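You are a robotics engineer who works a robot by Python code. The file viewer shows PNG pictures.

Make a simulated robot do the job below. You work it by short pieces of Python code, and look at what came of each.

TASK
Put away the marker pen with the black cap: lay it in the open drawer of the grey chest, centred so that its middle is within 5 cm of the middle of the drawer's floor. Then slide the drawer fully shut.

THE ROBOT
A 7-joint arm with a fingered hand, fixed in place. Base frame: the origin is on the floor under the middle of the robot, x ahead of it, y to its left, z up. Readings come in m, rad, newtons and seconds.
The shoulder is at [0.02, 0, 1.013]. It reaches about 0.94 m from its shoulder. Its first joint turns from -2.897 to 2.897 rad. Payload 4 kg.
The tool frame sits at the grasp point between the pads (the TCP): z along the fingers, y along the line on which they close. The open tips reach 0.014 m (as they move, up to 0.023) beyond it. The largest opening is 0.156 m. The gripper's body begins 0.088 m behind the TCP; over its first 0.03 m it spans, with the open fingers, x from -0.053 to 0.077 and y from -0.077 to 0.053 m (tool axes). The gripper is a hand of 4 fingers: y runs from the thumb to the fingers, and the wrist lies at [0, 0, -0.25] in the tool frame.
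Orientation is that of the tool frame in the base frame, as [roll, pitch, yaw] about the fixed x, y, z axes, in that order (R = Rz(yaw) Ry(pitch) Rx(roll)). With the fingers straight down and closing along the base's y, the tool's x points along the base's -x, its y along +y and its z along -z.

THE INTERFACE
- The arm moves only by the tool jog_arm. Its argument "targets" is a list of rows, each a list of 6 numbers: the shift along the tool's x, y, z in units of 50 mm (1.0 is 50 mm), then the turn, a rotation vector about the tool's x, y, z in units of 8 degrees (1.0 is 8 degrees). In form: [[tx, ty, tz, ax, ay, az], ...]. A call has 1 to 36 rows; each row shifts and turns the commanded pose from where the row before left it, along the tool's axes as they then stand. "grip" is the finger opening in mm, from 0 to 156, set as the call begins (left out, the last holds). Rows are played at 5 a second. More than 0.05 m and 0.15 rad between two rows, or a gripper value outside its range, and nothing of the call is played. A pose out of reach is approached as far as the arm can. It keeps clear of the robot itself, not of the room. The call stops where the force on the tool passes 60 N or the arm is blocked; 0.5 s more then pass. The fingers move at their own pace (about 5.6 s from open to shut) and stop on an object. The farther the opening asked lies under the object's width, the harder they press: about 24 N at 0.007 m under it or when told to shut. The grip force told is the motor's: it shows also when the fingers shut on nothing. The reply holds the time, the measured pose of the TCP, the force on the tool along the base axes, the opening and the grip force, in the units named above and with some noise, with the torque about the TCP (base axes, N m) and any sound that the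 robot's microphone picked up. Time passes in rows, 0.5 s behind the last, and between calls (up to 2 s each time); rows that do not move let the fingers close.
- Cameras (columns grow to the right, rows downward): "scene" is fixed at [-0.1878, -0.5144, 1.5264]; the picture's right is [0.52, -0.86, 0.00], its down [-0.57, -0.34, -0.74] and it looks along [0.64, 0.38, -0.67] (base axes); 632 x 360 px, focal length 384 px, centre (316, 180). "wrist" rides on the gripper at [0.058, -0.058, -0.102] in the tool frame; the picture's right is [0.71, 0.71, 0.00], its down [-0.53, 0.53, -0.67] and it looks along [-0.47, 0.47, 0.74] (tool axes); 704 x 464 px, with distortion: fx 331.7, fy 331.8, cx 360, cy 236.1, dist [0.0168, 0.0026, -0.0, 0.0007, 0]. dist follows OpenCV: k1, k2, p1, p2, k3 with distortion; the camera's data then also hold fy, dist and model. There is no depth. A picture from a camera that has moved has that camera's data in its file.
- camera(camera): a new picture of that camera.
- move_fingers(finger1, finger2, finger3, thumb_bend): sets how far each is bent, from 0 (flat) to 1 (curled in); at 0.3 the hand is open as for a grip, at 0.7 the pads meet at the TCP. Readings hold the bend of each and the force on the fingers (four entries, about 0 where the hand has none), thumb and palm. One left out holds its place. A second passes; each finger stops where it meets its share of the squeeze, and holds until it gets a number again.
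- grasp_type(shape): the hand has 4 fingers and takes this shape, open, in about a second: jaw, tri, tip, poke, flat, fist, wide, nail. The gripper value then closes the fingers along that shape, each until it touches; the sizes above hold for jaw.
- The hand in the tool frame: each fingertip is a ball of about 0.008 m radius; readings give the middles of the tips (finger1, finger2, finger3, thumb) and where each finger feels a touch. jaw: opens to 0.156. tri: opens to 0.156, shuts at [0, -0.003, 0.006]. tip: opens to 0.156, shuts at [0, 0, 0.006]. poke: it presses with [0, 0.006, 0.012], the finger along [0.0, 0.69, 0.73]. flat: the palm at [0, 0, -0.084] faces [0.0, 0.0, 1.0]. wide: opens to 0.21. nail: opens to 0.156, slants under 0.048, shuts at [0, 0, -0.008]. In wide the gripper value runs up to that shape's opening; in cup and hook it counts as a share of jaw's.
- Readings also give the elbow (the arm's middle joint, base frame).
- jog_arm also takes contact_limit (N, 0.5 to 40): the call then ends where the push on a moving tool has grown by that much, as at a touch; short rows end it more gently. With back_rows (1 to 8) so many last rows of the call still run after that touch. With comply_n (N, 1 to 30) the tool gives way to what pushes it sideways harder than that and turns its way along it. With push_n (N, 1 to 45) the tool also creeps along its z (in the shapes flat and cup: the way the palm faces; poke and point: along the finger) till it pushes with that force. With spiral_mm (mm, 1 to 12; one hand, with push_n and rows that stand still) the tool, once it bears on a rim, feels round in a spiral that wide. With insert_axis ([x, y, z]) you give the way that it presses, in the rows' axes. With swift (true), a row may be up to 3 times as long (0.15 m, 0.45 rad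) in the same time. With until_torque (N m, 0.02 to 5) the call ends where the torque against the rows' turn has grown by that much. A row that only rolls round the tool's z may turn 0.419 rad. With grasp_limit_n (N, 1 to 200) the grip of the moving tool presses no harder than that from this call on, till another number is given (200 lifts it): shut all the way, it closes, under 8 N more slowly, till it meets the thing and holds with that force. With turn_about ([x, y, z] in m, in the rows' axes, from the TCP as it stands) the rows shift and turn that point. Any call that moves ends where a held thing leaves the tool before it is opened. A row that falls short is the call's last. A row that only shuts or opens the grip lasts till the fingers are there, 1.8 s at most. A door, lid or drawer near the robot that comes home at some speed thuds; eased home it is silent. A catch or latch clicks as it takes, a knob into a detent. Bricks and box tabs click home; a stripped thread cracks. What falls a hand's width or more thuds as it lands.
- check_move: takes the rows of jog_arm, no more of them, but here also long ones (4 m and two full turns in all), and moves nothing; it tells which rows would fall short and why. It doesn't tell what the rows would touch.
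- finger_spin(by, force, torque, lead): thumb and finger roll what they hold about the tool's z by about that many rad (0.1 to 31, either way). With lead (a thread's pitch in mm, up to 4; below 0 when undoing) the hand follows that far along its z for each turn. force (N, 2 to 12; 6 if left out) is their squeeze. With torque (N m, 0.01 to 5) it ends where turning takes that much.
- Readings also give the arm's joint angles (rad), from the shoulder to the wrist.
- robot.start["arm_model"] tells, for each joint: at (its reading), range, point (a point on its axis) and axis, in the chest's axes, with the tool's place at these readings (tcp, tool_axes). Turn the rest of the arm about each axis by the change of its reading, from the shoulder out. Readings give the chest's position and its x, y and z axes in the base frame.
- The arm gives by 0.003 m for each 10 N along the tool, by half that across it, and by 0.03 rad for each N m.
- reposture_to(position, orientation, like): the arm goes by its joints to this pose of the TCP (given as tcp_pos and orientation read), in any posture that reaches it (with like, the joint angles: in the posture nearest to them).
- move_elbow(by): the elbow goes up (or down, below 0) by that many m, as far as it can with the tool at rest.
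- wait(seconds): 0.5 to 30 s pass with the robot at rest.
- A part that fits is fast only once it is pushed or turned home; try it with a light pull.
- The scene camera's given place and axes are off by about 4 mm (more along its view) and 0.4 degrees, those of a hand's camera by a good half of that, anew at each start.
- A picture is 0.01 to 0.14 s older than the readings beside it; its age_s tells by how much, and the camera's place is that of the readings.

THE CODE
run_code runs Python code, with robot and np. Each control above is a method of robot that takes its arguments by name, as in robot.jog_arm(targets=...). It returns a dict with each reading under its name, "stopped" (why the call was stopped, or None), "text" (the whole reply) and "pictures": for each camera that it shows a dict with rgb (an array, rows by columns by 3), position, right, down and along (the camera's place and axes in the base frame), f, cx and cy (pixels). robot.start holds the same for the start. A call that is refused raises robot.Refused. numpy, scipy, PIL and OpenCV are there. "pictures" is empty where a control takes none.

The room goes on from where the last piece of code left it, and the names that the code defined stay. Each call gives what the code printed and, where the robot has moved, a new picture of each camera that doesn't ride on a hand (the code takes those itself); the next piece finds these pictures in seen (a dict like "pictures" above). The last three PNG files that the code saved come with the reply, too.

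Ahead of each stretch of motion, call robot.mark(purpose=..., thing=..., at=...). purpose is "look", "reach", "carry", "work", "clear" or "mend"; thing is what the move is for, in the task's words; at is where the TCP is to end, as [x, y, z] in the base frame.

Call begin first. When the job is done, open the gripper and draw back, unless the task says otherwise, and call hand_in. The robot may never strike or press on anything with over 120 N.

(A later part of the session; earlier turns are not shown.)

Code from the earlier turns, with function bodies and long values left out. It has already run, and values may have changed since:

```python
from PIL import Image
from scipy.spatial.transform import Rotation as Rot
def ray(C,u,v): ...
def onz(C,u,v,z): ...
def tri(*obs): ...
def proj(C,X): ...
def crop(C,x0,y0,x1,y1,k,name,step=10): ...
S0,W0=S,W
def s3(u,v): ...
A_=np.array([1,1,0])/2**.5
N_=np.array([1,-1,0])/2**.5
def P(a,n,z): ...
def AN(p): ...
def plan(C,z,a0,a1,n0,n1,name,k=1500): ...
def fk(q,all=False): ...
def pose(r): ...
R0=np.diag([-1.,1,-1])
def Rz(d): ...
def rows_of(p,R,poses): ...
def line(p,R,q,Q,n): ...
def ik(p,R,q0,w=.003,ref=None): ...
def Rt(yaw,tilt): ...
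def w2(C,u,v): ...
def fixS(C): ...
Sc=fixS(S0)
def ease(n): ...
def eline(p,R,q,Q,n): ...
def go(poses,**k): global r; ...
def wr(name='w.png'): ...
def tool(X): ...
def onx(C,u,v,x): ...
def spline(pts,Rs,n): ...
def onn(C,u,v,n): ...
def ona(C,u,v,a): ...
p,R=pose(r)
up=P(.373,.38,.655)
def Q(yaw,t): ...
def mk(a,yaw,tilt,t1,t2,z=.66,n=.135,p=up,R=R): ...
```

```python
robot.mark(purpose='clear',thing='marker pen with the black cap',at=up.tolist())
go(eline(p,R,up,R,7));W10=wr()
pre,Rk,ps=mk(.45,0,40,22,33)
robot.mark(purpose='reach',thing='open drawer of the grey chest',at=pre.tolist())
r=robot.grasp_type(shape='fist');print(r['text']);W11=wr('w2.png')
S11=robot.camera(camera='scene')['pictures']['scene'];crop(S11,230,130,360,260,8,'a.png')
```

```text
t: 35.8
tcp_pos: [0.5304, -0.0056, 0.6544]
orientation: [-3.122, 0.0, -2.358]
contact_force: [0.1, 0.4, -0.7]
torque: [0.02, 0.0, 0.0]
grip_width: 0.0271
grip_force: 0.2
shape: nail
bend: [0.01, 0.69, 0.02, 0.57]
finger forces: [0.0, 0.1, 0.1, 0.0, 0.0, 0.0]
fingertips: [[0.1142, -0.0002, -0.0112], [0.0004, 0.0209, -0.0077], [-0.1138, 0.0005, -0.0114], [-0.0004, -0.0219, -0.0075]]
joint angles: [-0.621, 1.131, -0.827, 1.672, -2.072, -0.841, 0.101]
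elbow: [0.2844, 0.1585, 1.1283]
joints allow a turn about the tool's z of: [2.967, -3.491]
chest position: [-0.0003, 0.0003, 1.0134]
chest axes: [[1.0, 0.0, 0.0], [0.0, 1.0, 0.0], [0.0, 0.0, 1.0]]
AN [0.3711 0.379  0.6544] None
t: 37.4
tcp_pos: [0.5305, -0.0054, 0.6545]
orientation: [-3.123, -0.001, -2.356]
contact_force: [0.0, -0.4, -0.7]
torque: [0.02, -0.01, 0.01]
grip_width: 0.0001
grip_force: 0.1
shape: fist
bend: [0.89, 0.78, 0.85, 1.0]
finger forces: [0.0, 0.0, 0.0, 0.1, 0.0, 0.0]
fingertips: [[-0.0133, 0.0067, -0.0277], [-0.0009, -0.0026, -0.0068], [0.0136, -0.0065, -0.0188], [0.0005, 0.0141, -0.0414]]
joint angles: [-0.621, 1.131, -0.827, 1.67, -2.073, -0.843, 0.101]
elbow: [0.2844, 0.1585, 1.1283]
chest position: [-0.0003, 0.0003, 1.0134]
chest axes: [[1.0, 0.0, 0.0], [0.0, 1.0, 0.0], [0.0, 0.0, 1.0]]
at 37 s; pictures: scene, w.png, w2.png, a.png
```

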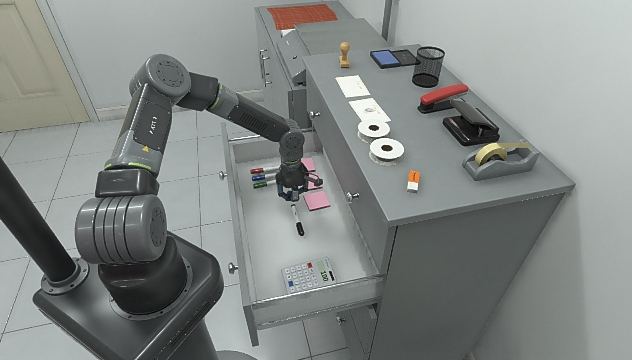

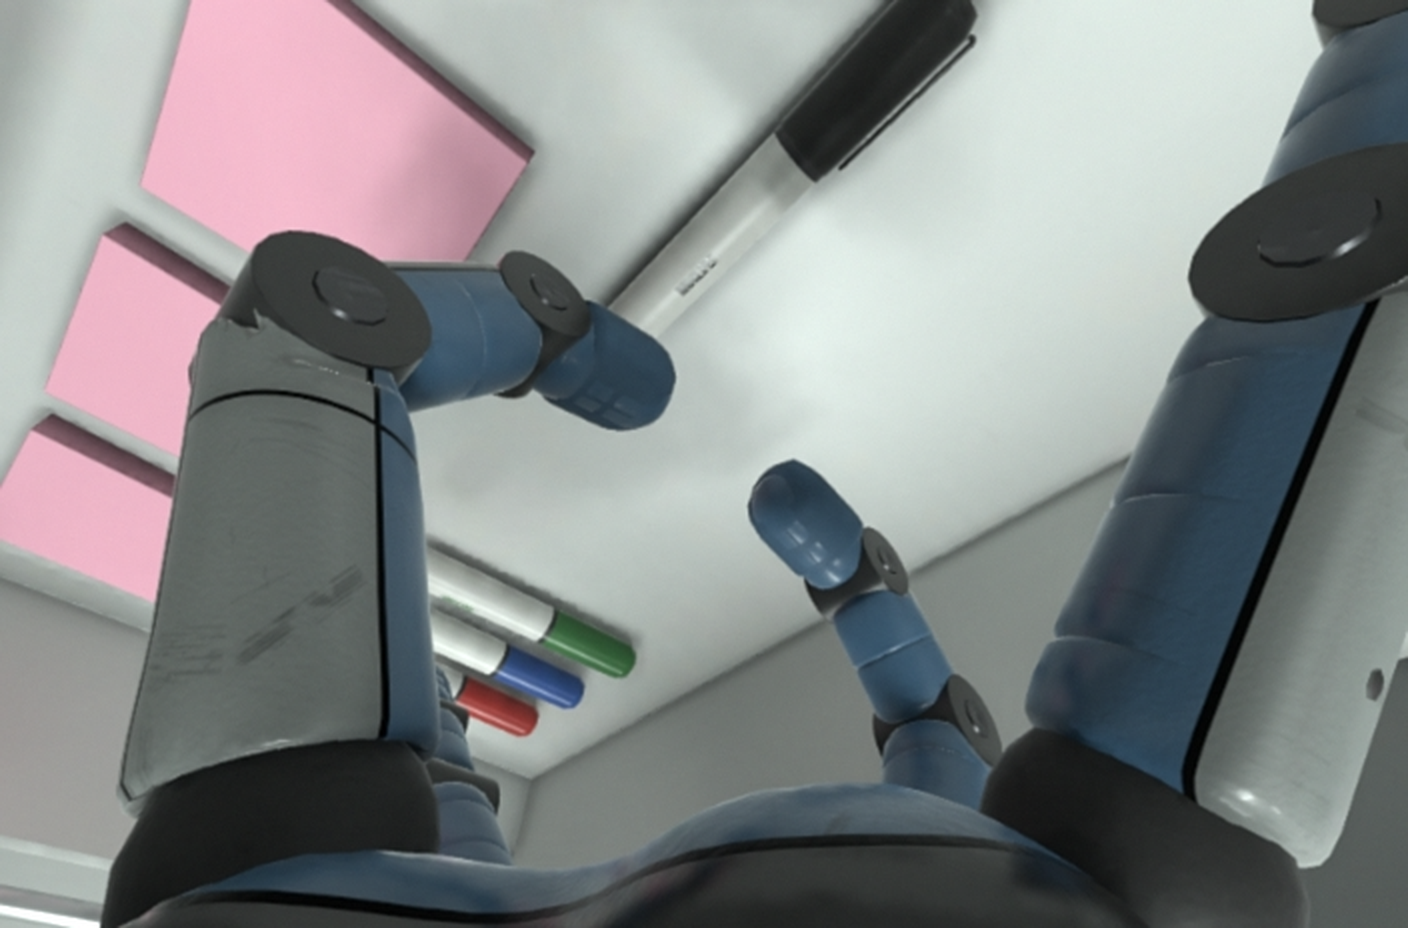

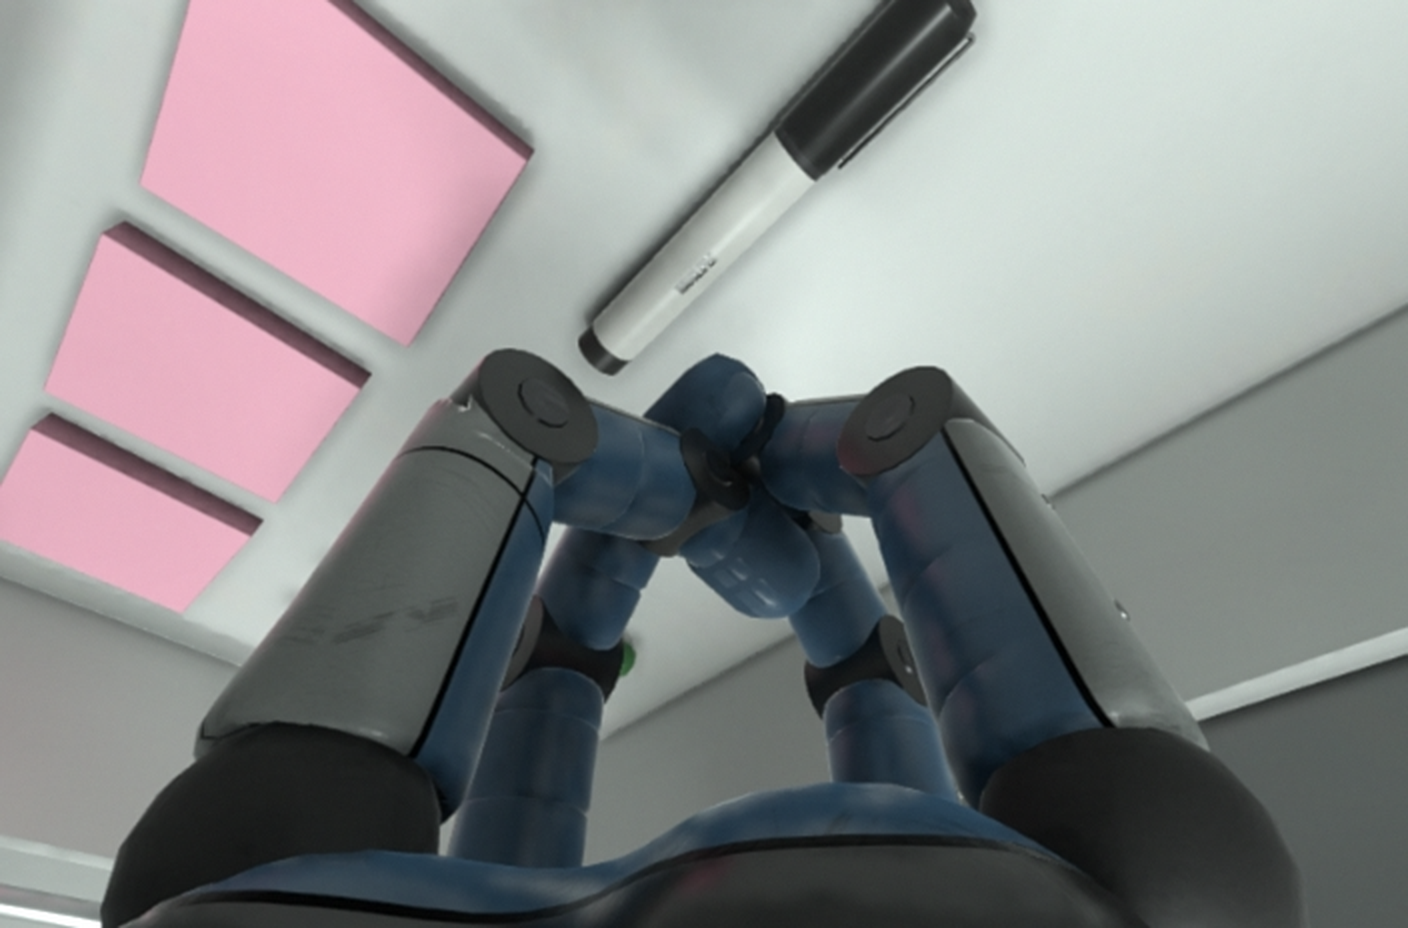

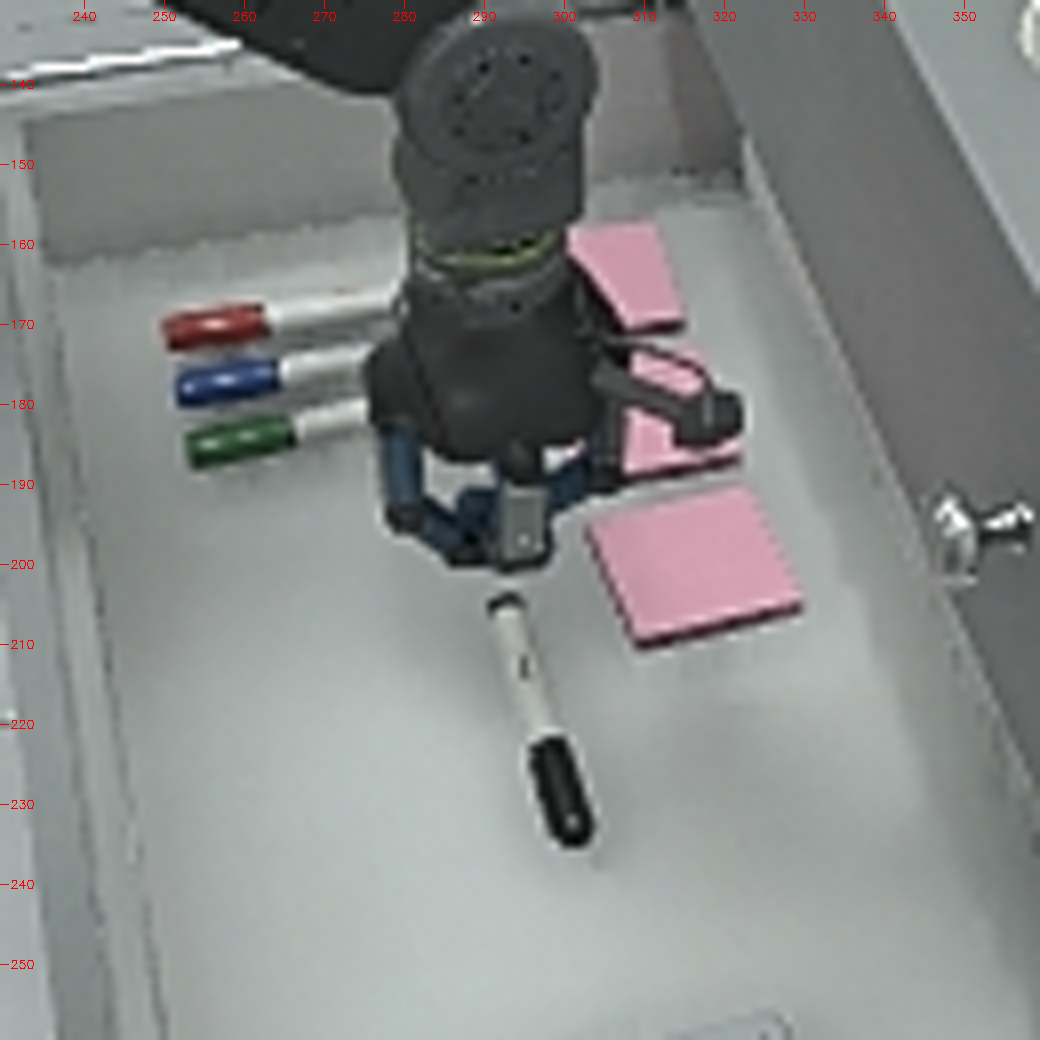

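```python
a,b=onz(Sc,292.7,205.3,.572),onz(Sc,301.2,233,.572);print('pen',AN(a),AN(b),AN((a+b)/2))
print(AN(onz(*w2(W11,598,355),.572)),AN(onz(*w2(W11,797,156),.572)))
p,R=pose(r);pre,Rk,ps=mk(.45,0,40,22,33,n=.14,p=p,R=R)
rows=np.array(rows_of(p,R,ps));print(np.linalg.norm(rows[:,:3],axis=1).max(),np.linalg.norm(rows[:,3:],axis=1).max())
c=robot.check_move(targets=rows_of(p,R,ps+line(pre,Rk,pre+.375*N_,Rk,9)));print(c['text'])
if 'would fall short' not in c:
    robot.mark(purpose='reach',thing='open drawer of the grey chest',at=pre.tolist())
    go(ps);W12=wr()
    S12=robot.camera(camera='scene')['pictures']['scene'];crop(S12,160,110,360,290,6,'a.png')
```

```text
pen [0.4206 0.3847 0.572 ] [0.2926 0.3862 0.572 ] [0.3566 0.3854 0.572 ]
[0.4231 0.3857 0.572 ] [0.3393 0.3861 0.572 ]
0.5543082611308882 0.5862995660504218
every row is in reach
fingertips at the last pose, as now bent (base frame): [[0.682, -0.025, 0.685], [0.679, -0.046, 0.668], [0.662, -0.043, 0.672], [0.665, -0.014, 0.687]]
t: 43.2
tcp_pos: [0.4162, 0.2188, 0.661]
orientation: [-2.613, 0.475, -3.012]
contact_force: [0.0, -0.2, -1.0]
torque: [0.04, -0.02, 0.01]
grip_width: 0.0001
grip_force: 0.0
shape: fist
bend: [1.0, 0.94, 1.0, 1.0]
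finger forces: [0.1, 0.1, 0.0, 0.1, 0.2, 0.0]
fingertips: [[-0.0124, 0.0025, -0.077], [0.0113, -0.0205, -0.0348], [0.016, -0.0021, -0.0492], [0.0007, 0.002, -0.0704]]
joint angles: [-1.641, 1.25, -0.883, 1.897, -2.761, -0.492, 2.353]
elbow: [0.0272, 0.318, 1.0967]
joints allow a turn about the tool's z of: [0.0, -5.411]
chest position: [-0.0003, 0.0003, 1.0134]
chest axes: [[1.0, 0.0, 0.0], [0.0, 1.0, 0.0], [0.0, 0.0, 1.0]]
AN [0.449  0.1396 0.661 ] None
at 43 s; pictures: scene, w.png, a.png
```

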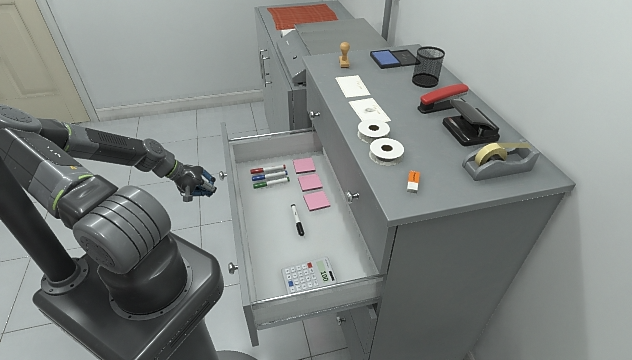

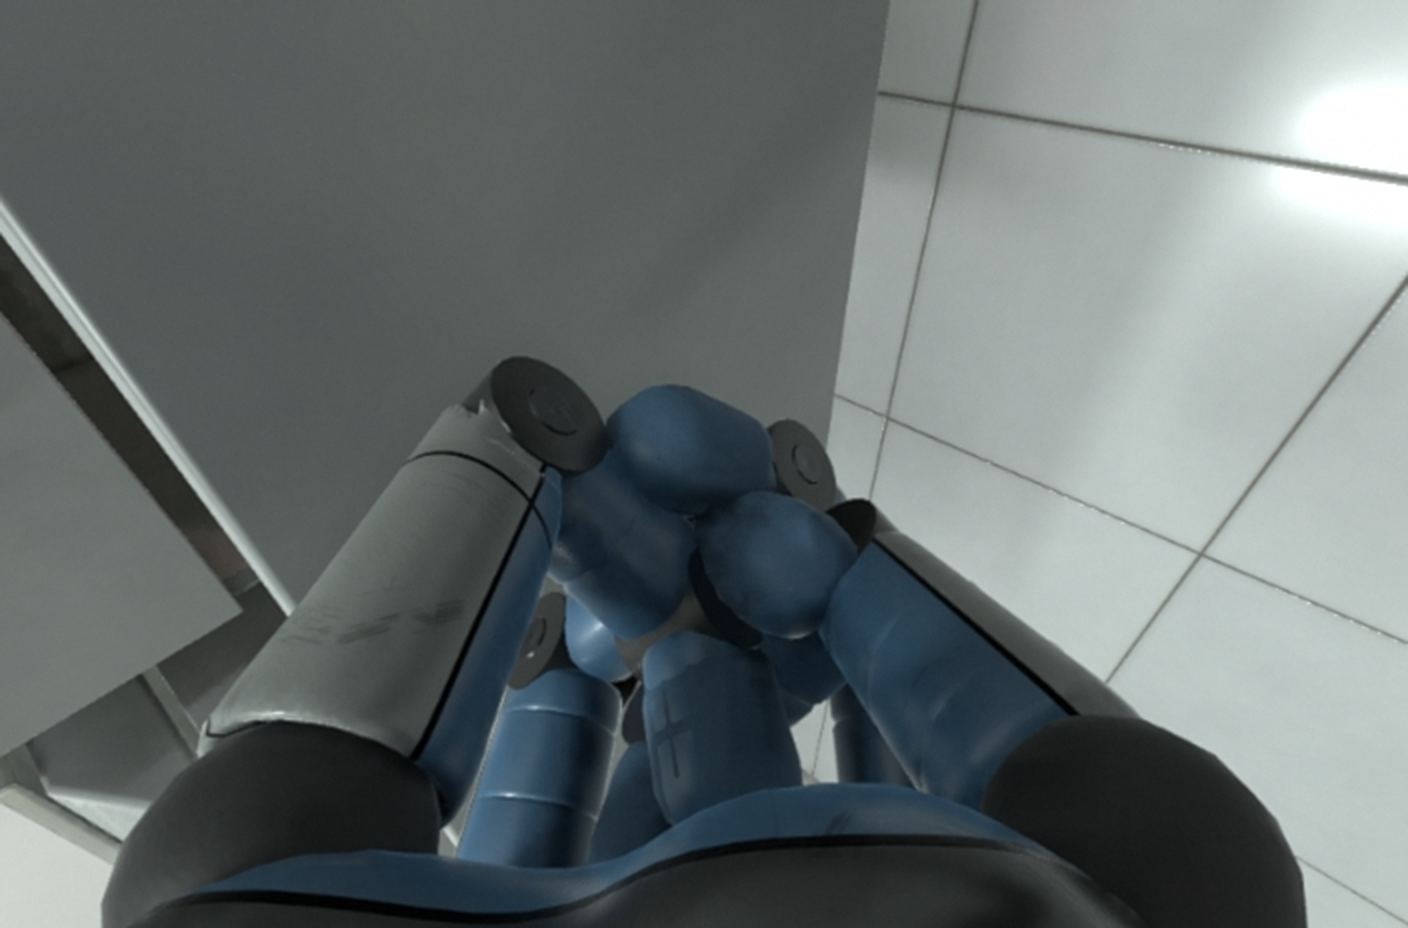

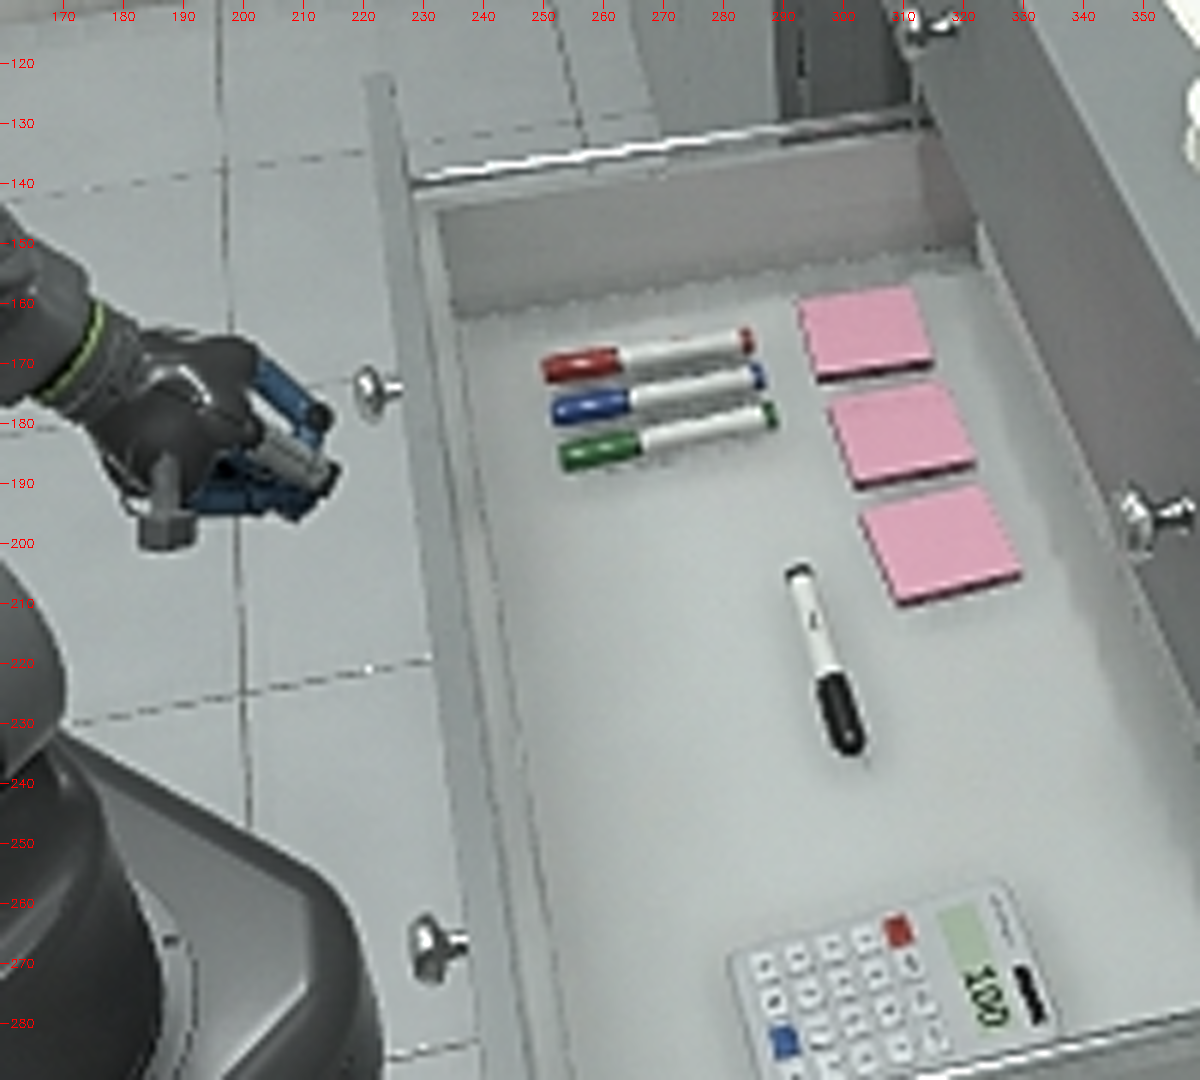

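```python
robot.mark(purpose='work',thing='open drawer of the grey chest',at=P(.45,.51,.66).tolist())
p,R=pose(r)
d=np.r_[[.005]*33,.004,.003,.0015];t=np.cumsum(d)
go([(P(.45,AN(p)[1]+x,.66),Rk) for x in t],contact_limit=28)
S13=robot.camera(camera='scene')['pictures']['scene'];crop(S13,200,110,420,330,5,'a.png');W13=wr()
```

```text
t: 51.0
tcp_pos: [0.5378, 0.0986, 0.6607]
orientation: [-2.597, 0.474, -3.007]
contact_force: [-3.4, 3.8, -0.5]
torque: [-0.17, -0.12, -0.1]
grip_width: 0.0001
grip_force: 0.1
shape: fist
bend: [1.0, 0.94, 1.0, 1.0]
finger forces: [0.0, 0.0, 0.1, 0.0, 4.5, 0.0]
fingertips: [[-0.0136, 0.0038, -0.0731], [0.0113, -0.0205, -0.0348], [0.016, -0.0021, -0.0492], [0.0004, 0.0078, -0.0662]]
touch: [-, -, -, [-0.0047, -0.0431, -0.0309]]
joint angles: [-1.293, 1.358, -0.97, 1.808, -2.396, -0.36, 1.77]
elbow: [0.1387, 0.3013, 1.0608]
joints allow a turn about the tool's z of: [1.571, -5.061]
chest position: [-0.0003, 0.0004, 1.0134]
chest axes: [[1.0, 0.0, 0.0001], [0.0, 1.0, -0.0001], [-0.0001, 0.0001, 1.0]]
AN [0.45   0.3106 0.6607] None
at 51 s; pictures: scene, a.png, w.png
```

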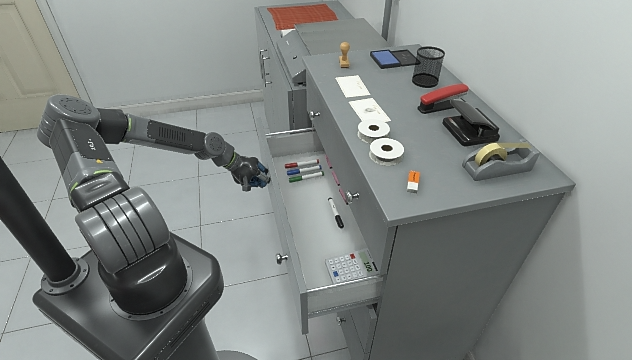

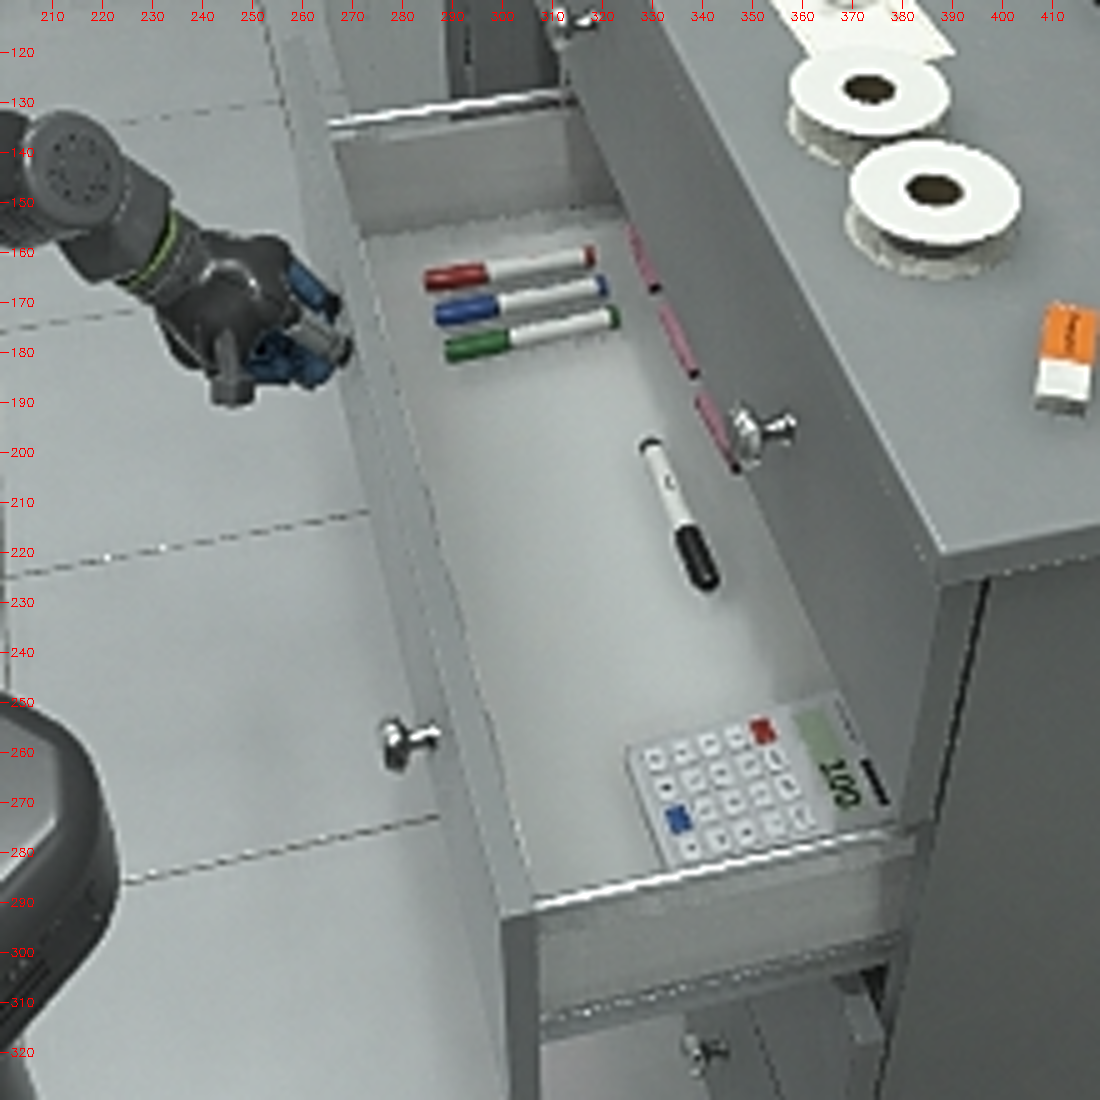

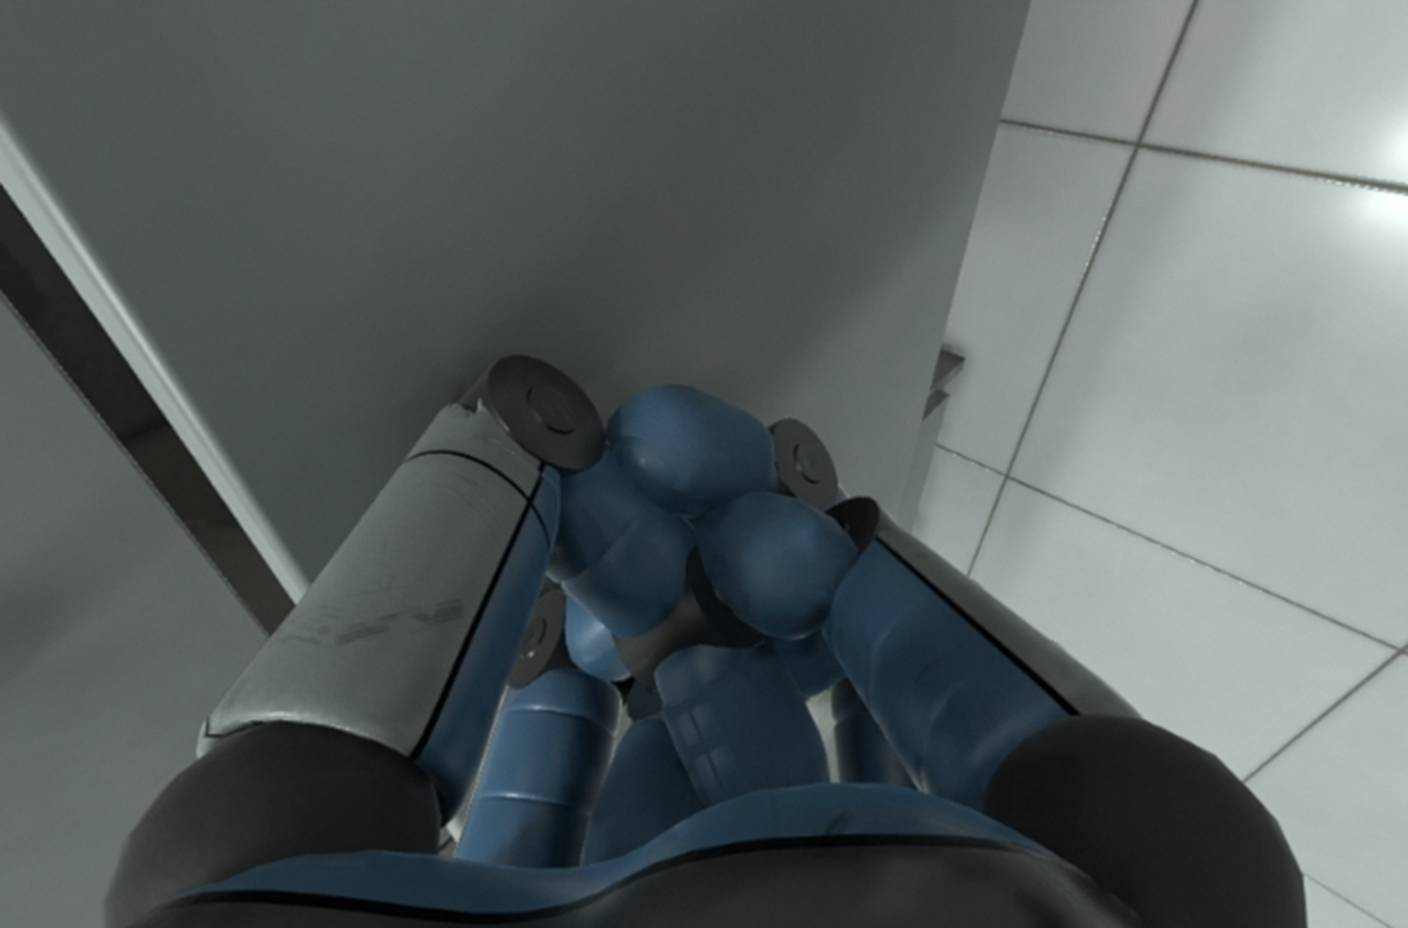

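```python
a,b=onz(Sc,329.7,198.5,.572),onz(Sc,341,225.3,.572);f=AN(onz(Sc,299.5,293,.73));print('pen',AN((a+b)/2),'front',f,'pen-front',AN((a+b)/2)[1]-f[1],'was',.3854-.1843)
p,R=pose(r);n0=AN(p)[1];nend=n0+.510-f[1];print(nend)
ns=list(n0+np.cumsum([.002,.004]))
while ns[-1]<nend-.014: ns.append(ns[-1]+.01 if ns[-1]<nend-.025 else ns[-1]+.004)
while ns[-1]<nend+.016: ns.append(ns[-1]+.0025)
print(len(ns))
robot.mark(purpose='work',thing='open drawer of the grey chest',at=P(.45,nend,.66).tolist())
go([(P(.45,x,.66),R) for x in ns],contact_limit=14)
S14=robot.camera(camera='scene')['pictures']['scene'];crop(S14,270,100,430,360,5,'a.png');W14=wr()
```

```text
pen [0.3574 0.5188 0.572 ] front [-0.0139  0.3171  0.73  ] pen-front 0.20177252582552485 was 0.20110000000000003
0.503497498537765
32
t: 61.0
tcp_pos: [0.6789, -0.0381, 0.6584]
orientation: [-2.594, 0.481, -3.007]
contact_force: [-1.2, 2.8, 0.1]
torque: [-0.14, -0.07, -0.07]
grip_width: 0.0001
grip_force: 0.0
shape: fist
bend: [1.0, 0.95, 1.0, 1.0]
finger forces: [0.0, 0.0, 0.0, 0.0, 3.2, 0.1]
fingertips: [[-0.0166, 0.001, -0.0841], [0.0124, -0.0218, -0.0367], [0.017, -0.0013, -0.0497], [-0.0003, 0.0, -0.0688]]
touch: [-, -, -, [-0.0055, -0.043, -0.0324]]
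joint angles: [-0.754, 1.417, -0.937, 1.417, -2.414, -0.333, 1.513]
elbow: [0.2799, 0.2014, 1.0409]
joints allow a turn about the tool's z of: [1.745, -4.712]
chest position: [-0.0003, 0.0003, 1.0134]
chest axes: [[1.0, 0.0, 0.0], [0.0, 1.0, 0.0], [0.0, 0.0, 1.0]]
heard: click
stopped in row 30: the force on the tool changed by as much as was asked; the commanded pose now lies on the row's line, as far along as the tool got
AN [0.4531 0.507  0.6584] stopped in row 30: the force on the tool changed by as much as was asked; the commanded pose now lies on the row's line, as far along as the tool got
at 61 s; pictures: scene, a.png, w.png
```

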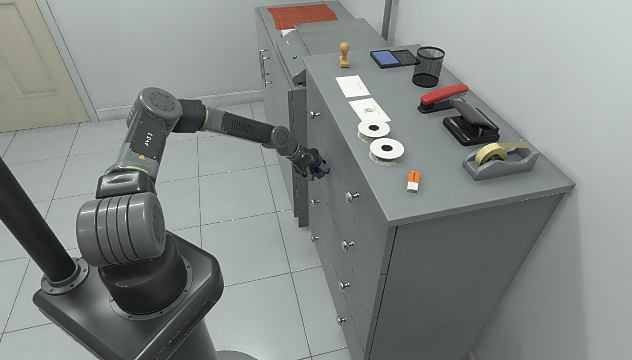

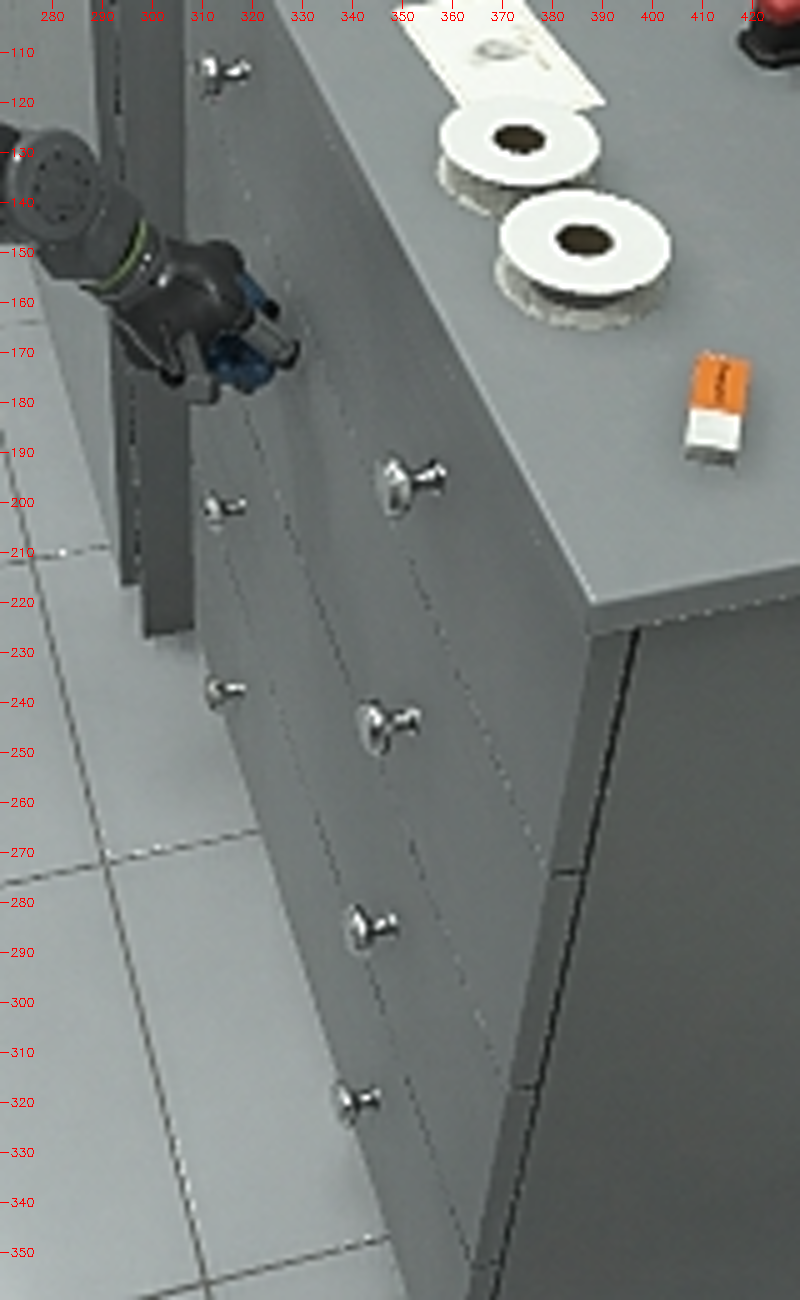

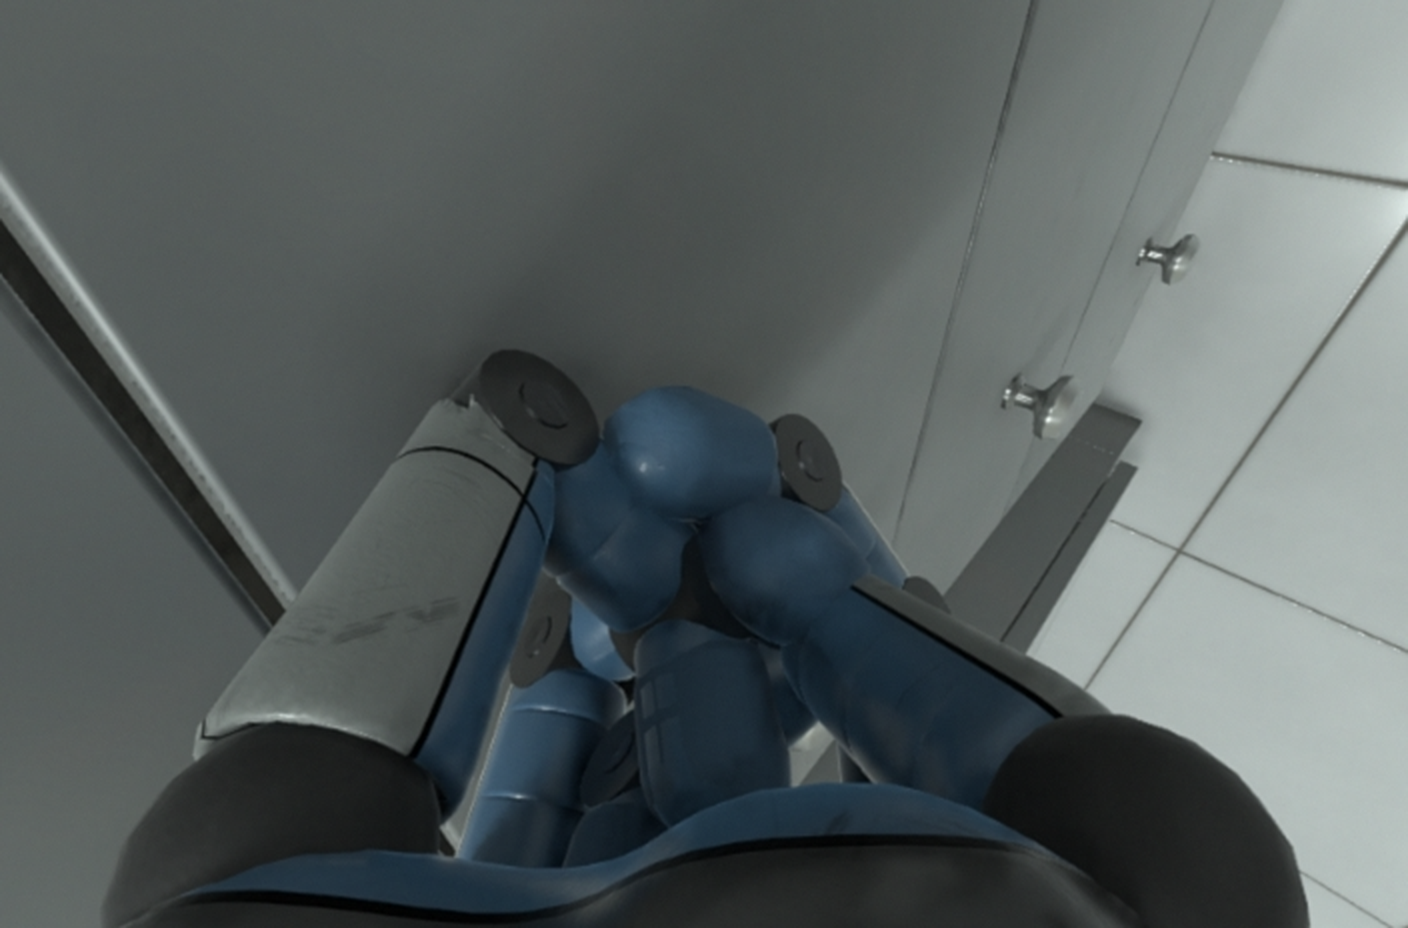

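```python
p,R=pose(r);back=P(.45,.33,.76)
robot.mark(purpose='clear',thing='drawer of the grey chest',at=back.tolist())
ps=eline(p,R,back,R,11);c=robot.check_move(targets=rows_of(p,R,ps));print(c['text'])
go(ps)
r=robot.grasp_type(shape='jaw');print(r['text'])
S15=robot.camera(camera='scene')['pictures']['scene'];crop(S15,270,100,430,360,5,'a.png')
Image.fromarray(np.hstack([S0['rgb'][30:230,300:590],S15['rgb'][30:230,300:590]])).resize((1740,600),Image.LANCZOS).save('b.png')
```

```text
every row is in reach
fingertips at the last pose, as now bent (base frame): [[0.527, 0.123, 0.833], [0.521, 0.079, 0.795], [0.513, 0.101, 0.794], [0.52, 0.114, 0.815]]
t: 63.8
tcp_pos: [0.5505, 0.0825, 0.7611]
orientation: [-2.605, 0.474, -3.01]
contact_force: [-0.2, -0.8, -0.2]
torque: [-0.01, -0.02, 0.0]
grip_width: 0.0001
grip_force: 0.0
shape: fist
bend: [1.0, 0.96, 1.0, 1.0]
finger forces: [0.1, 0.1, 0.0, 0.0, 0.0, 0.1]
fingertips: [[-0.0175, 0.0008, -0.0849], [0.0121, -0.021, -0.0377], [0.0173, -0.0022, -0.0504], [0.0, -0.0009, -0.0692]]
joint angles: [-1.325, 1.169, -1.126, 1.894, -2.445, -0.452, 1.627]
elbow: [0.1257, 0.2879, 1.1278]
joints allow a turn about the tool's z of: [1.745, -4.887]
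chest position: [-0.0003, 0.0003, 1.0134]
chest axes: [[1.0, 0.0, 0.0], [0.0, 1.0, 0.0], [0.0, 0.0, 1.0]]
AN [0.4476 0.3309 0.7611] None
t: 64.7
tcp_pos: [0.5507, 0.0825, 0.7609]
orientation: [-2.605, 0.474, -3.01]
contact_force: [-0.7, 0.0, -0.1]
torque: [-0.01, 0.0, 0.0]
grip_width: 0.1511
grip_force: 0.0
shape: jaw
bend: [0.38, 0.36, 0.35, 0.3]
finger forces: [0.1, 0.0, 0.0, 0.0, 0.0, 0.0]
fingertips: [[0.0701, 0.004, 0.0069], [0.0107, 0.0717, 0.0128], [-0.0738, -0.0047, 0.0127], [0.0003, -0.0792, 0.0099]]
joint angles: [-1.323, 1.169, -1.126, 1.894, -2.445, -0.452, 1.627]
elbow: [0.1294, 0.2884, 1.1244]
chest position: [-0.0003, 0.0003, 1.0134]
chest axes: [[1.0, 0.0, 0.0], [0.0, 1.0, 0.0], [0.0, 0.0, 1.0]]
at 65 s; pictures: scene, a.png, b.png
```

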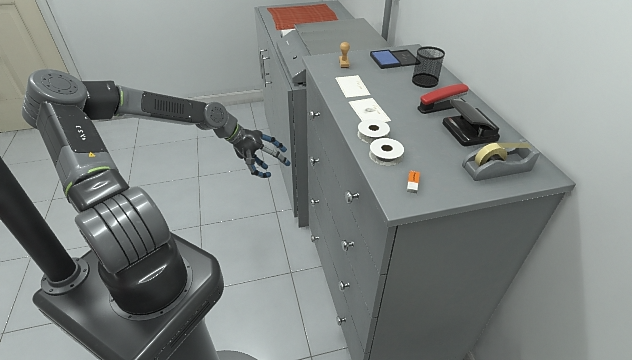

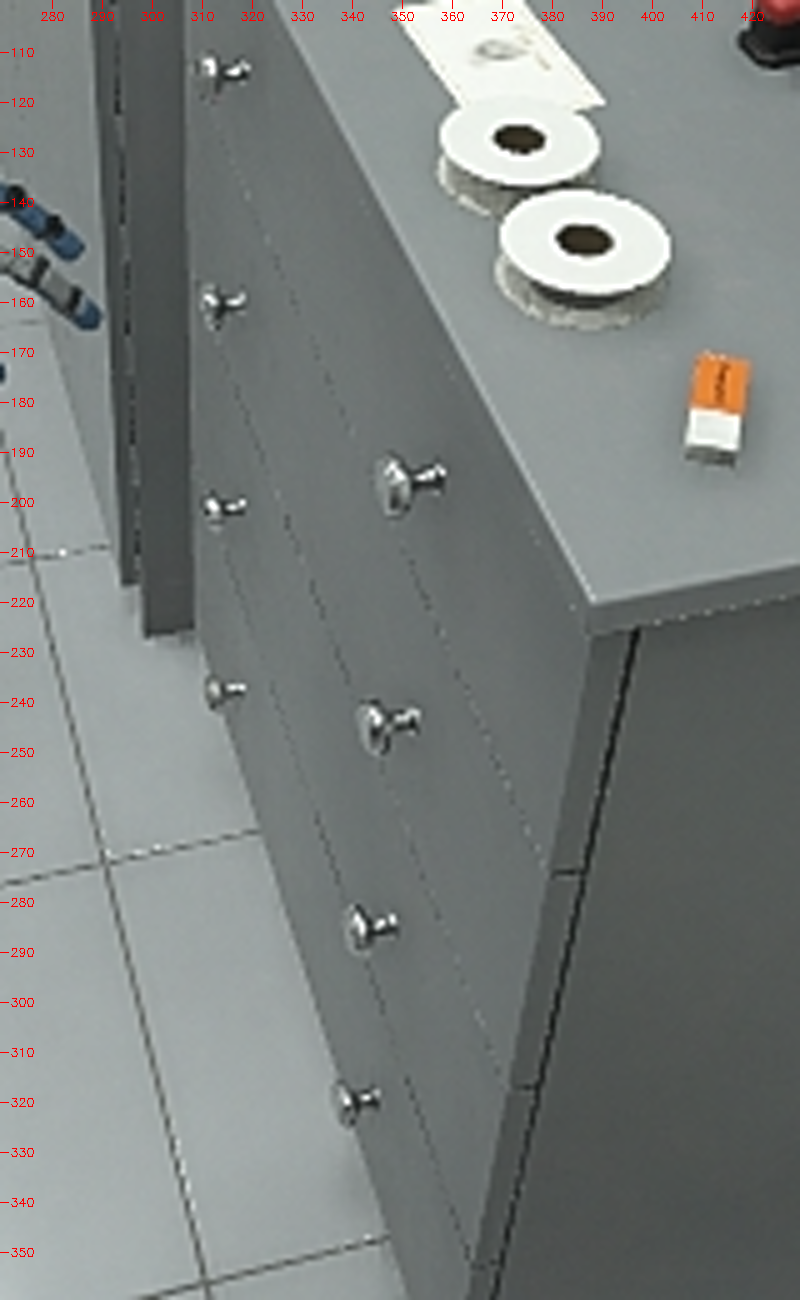

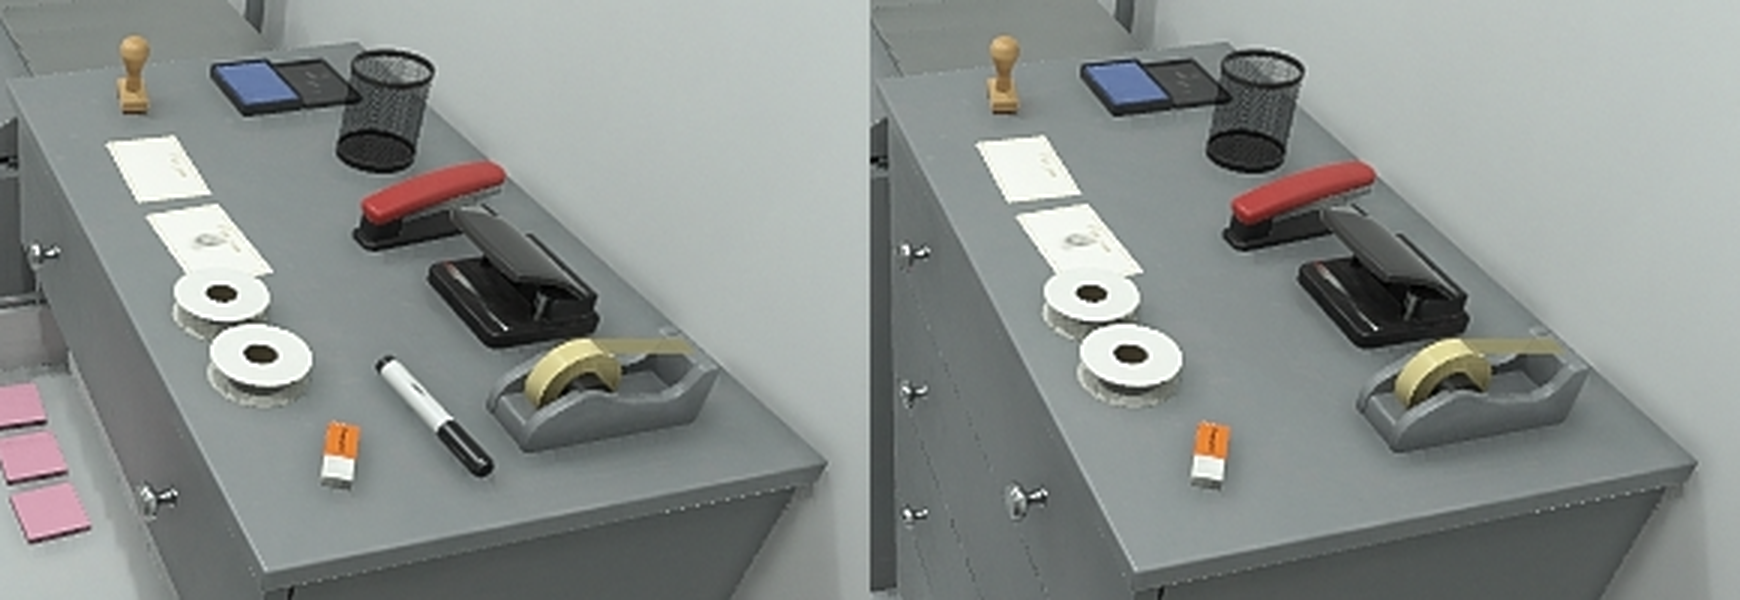

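Request:
hand_in()

```text
Handed in.
```

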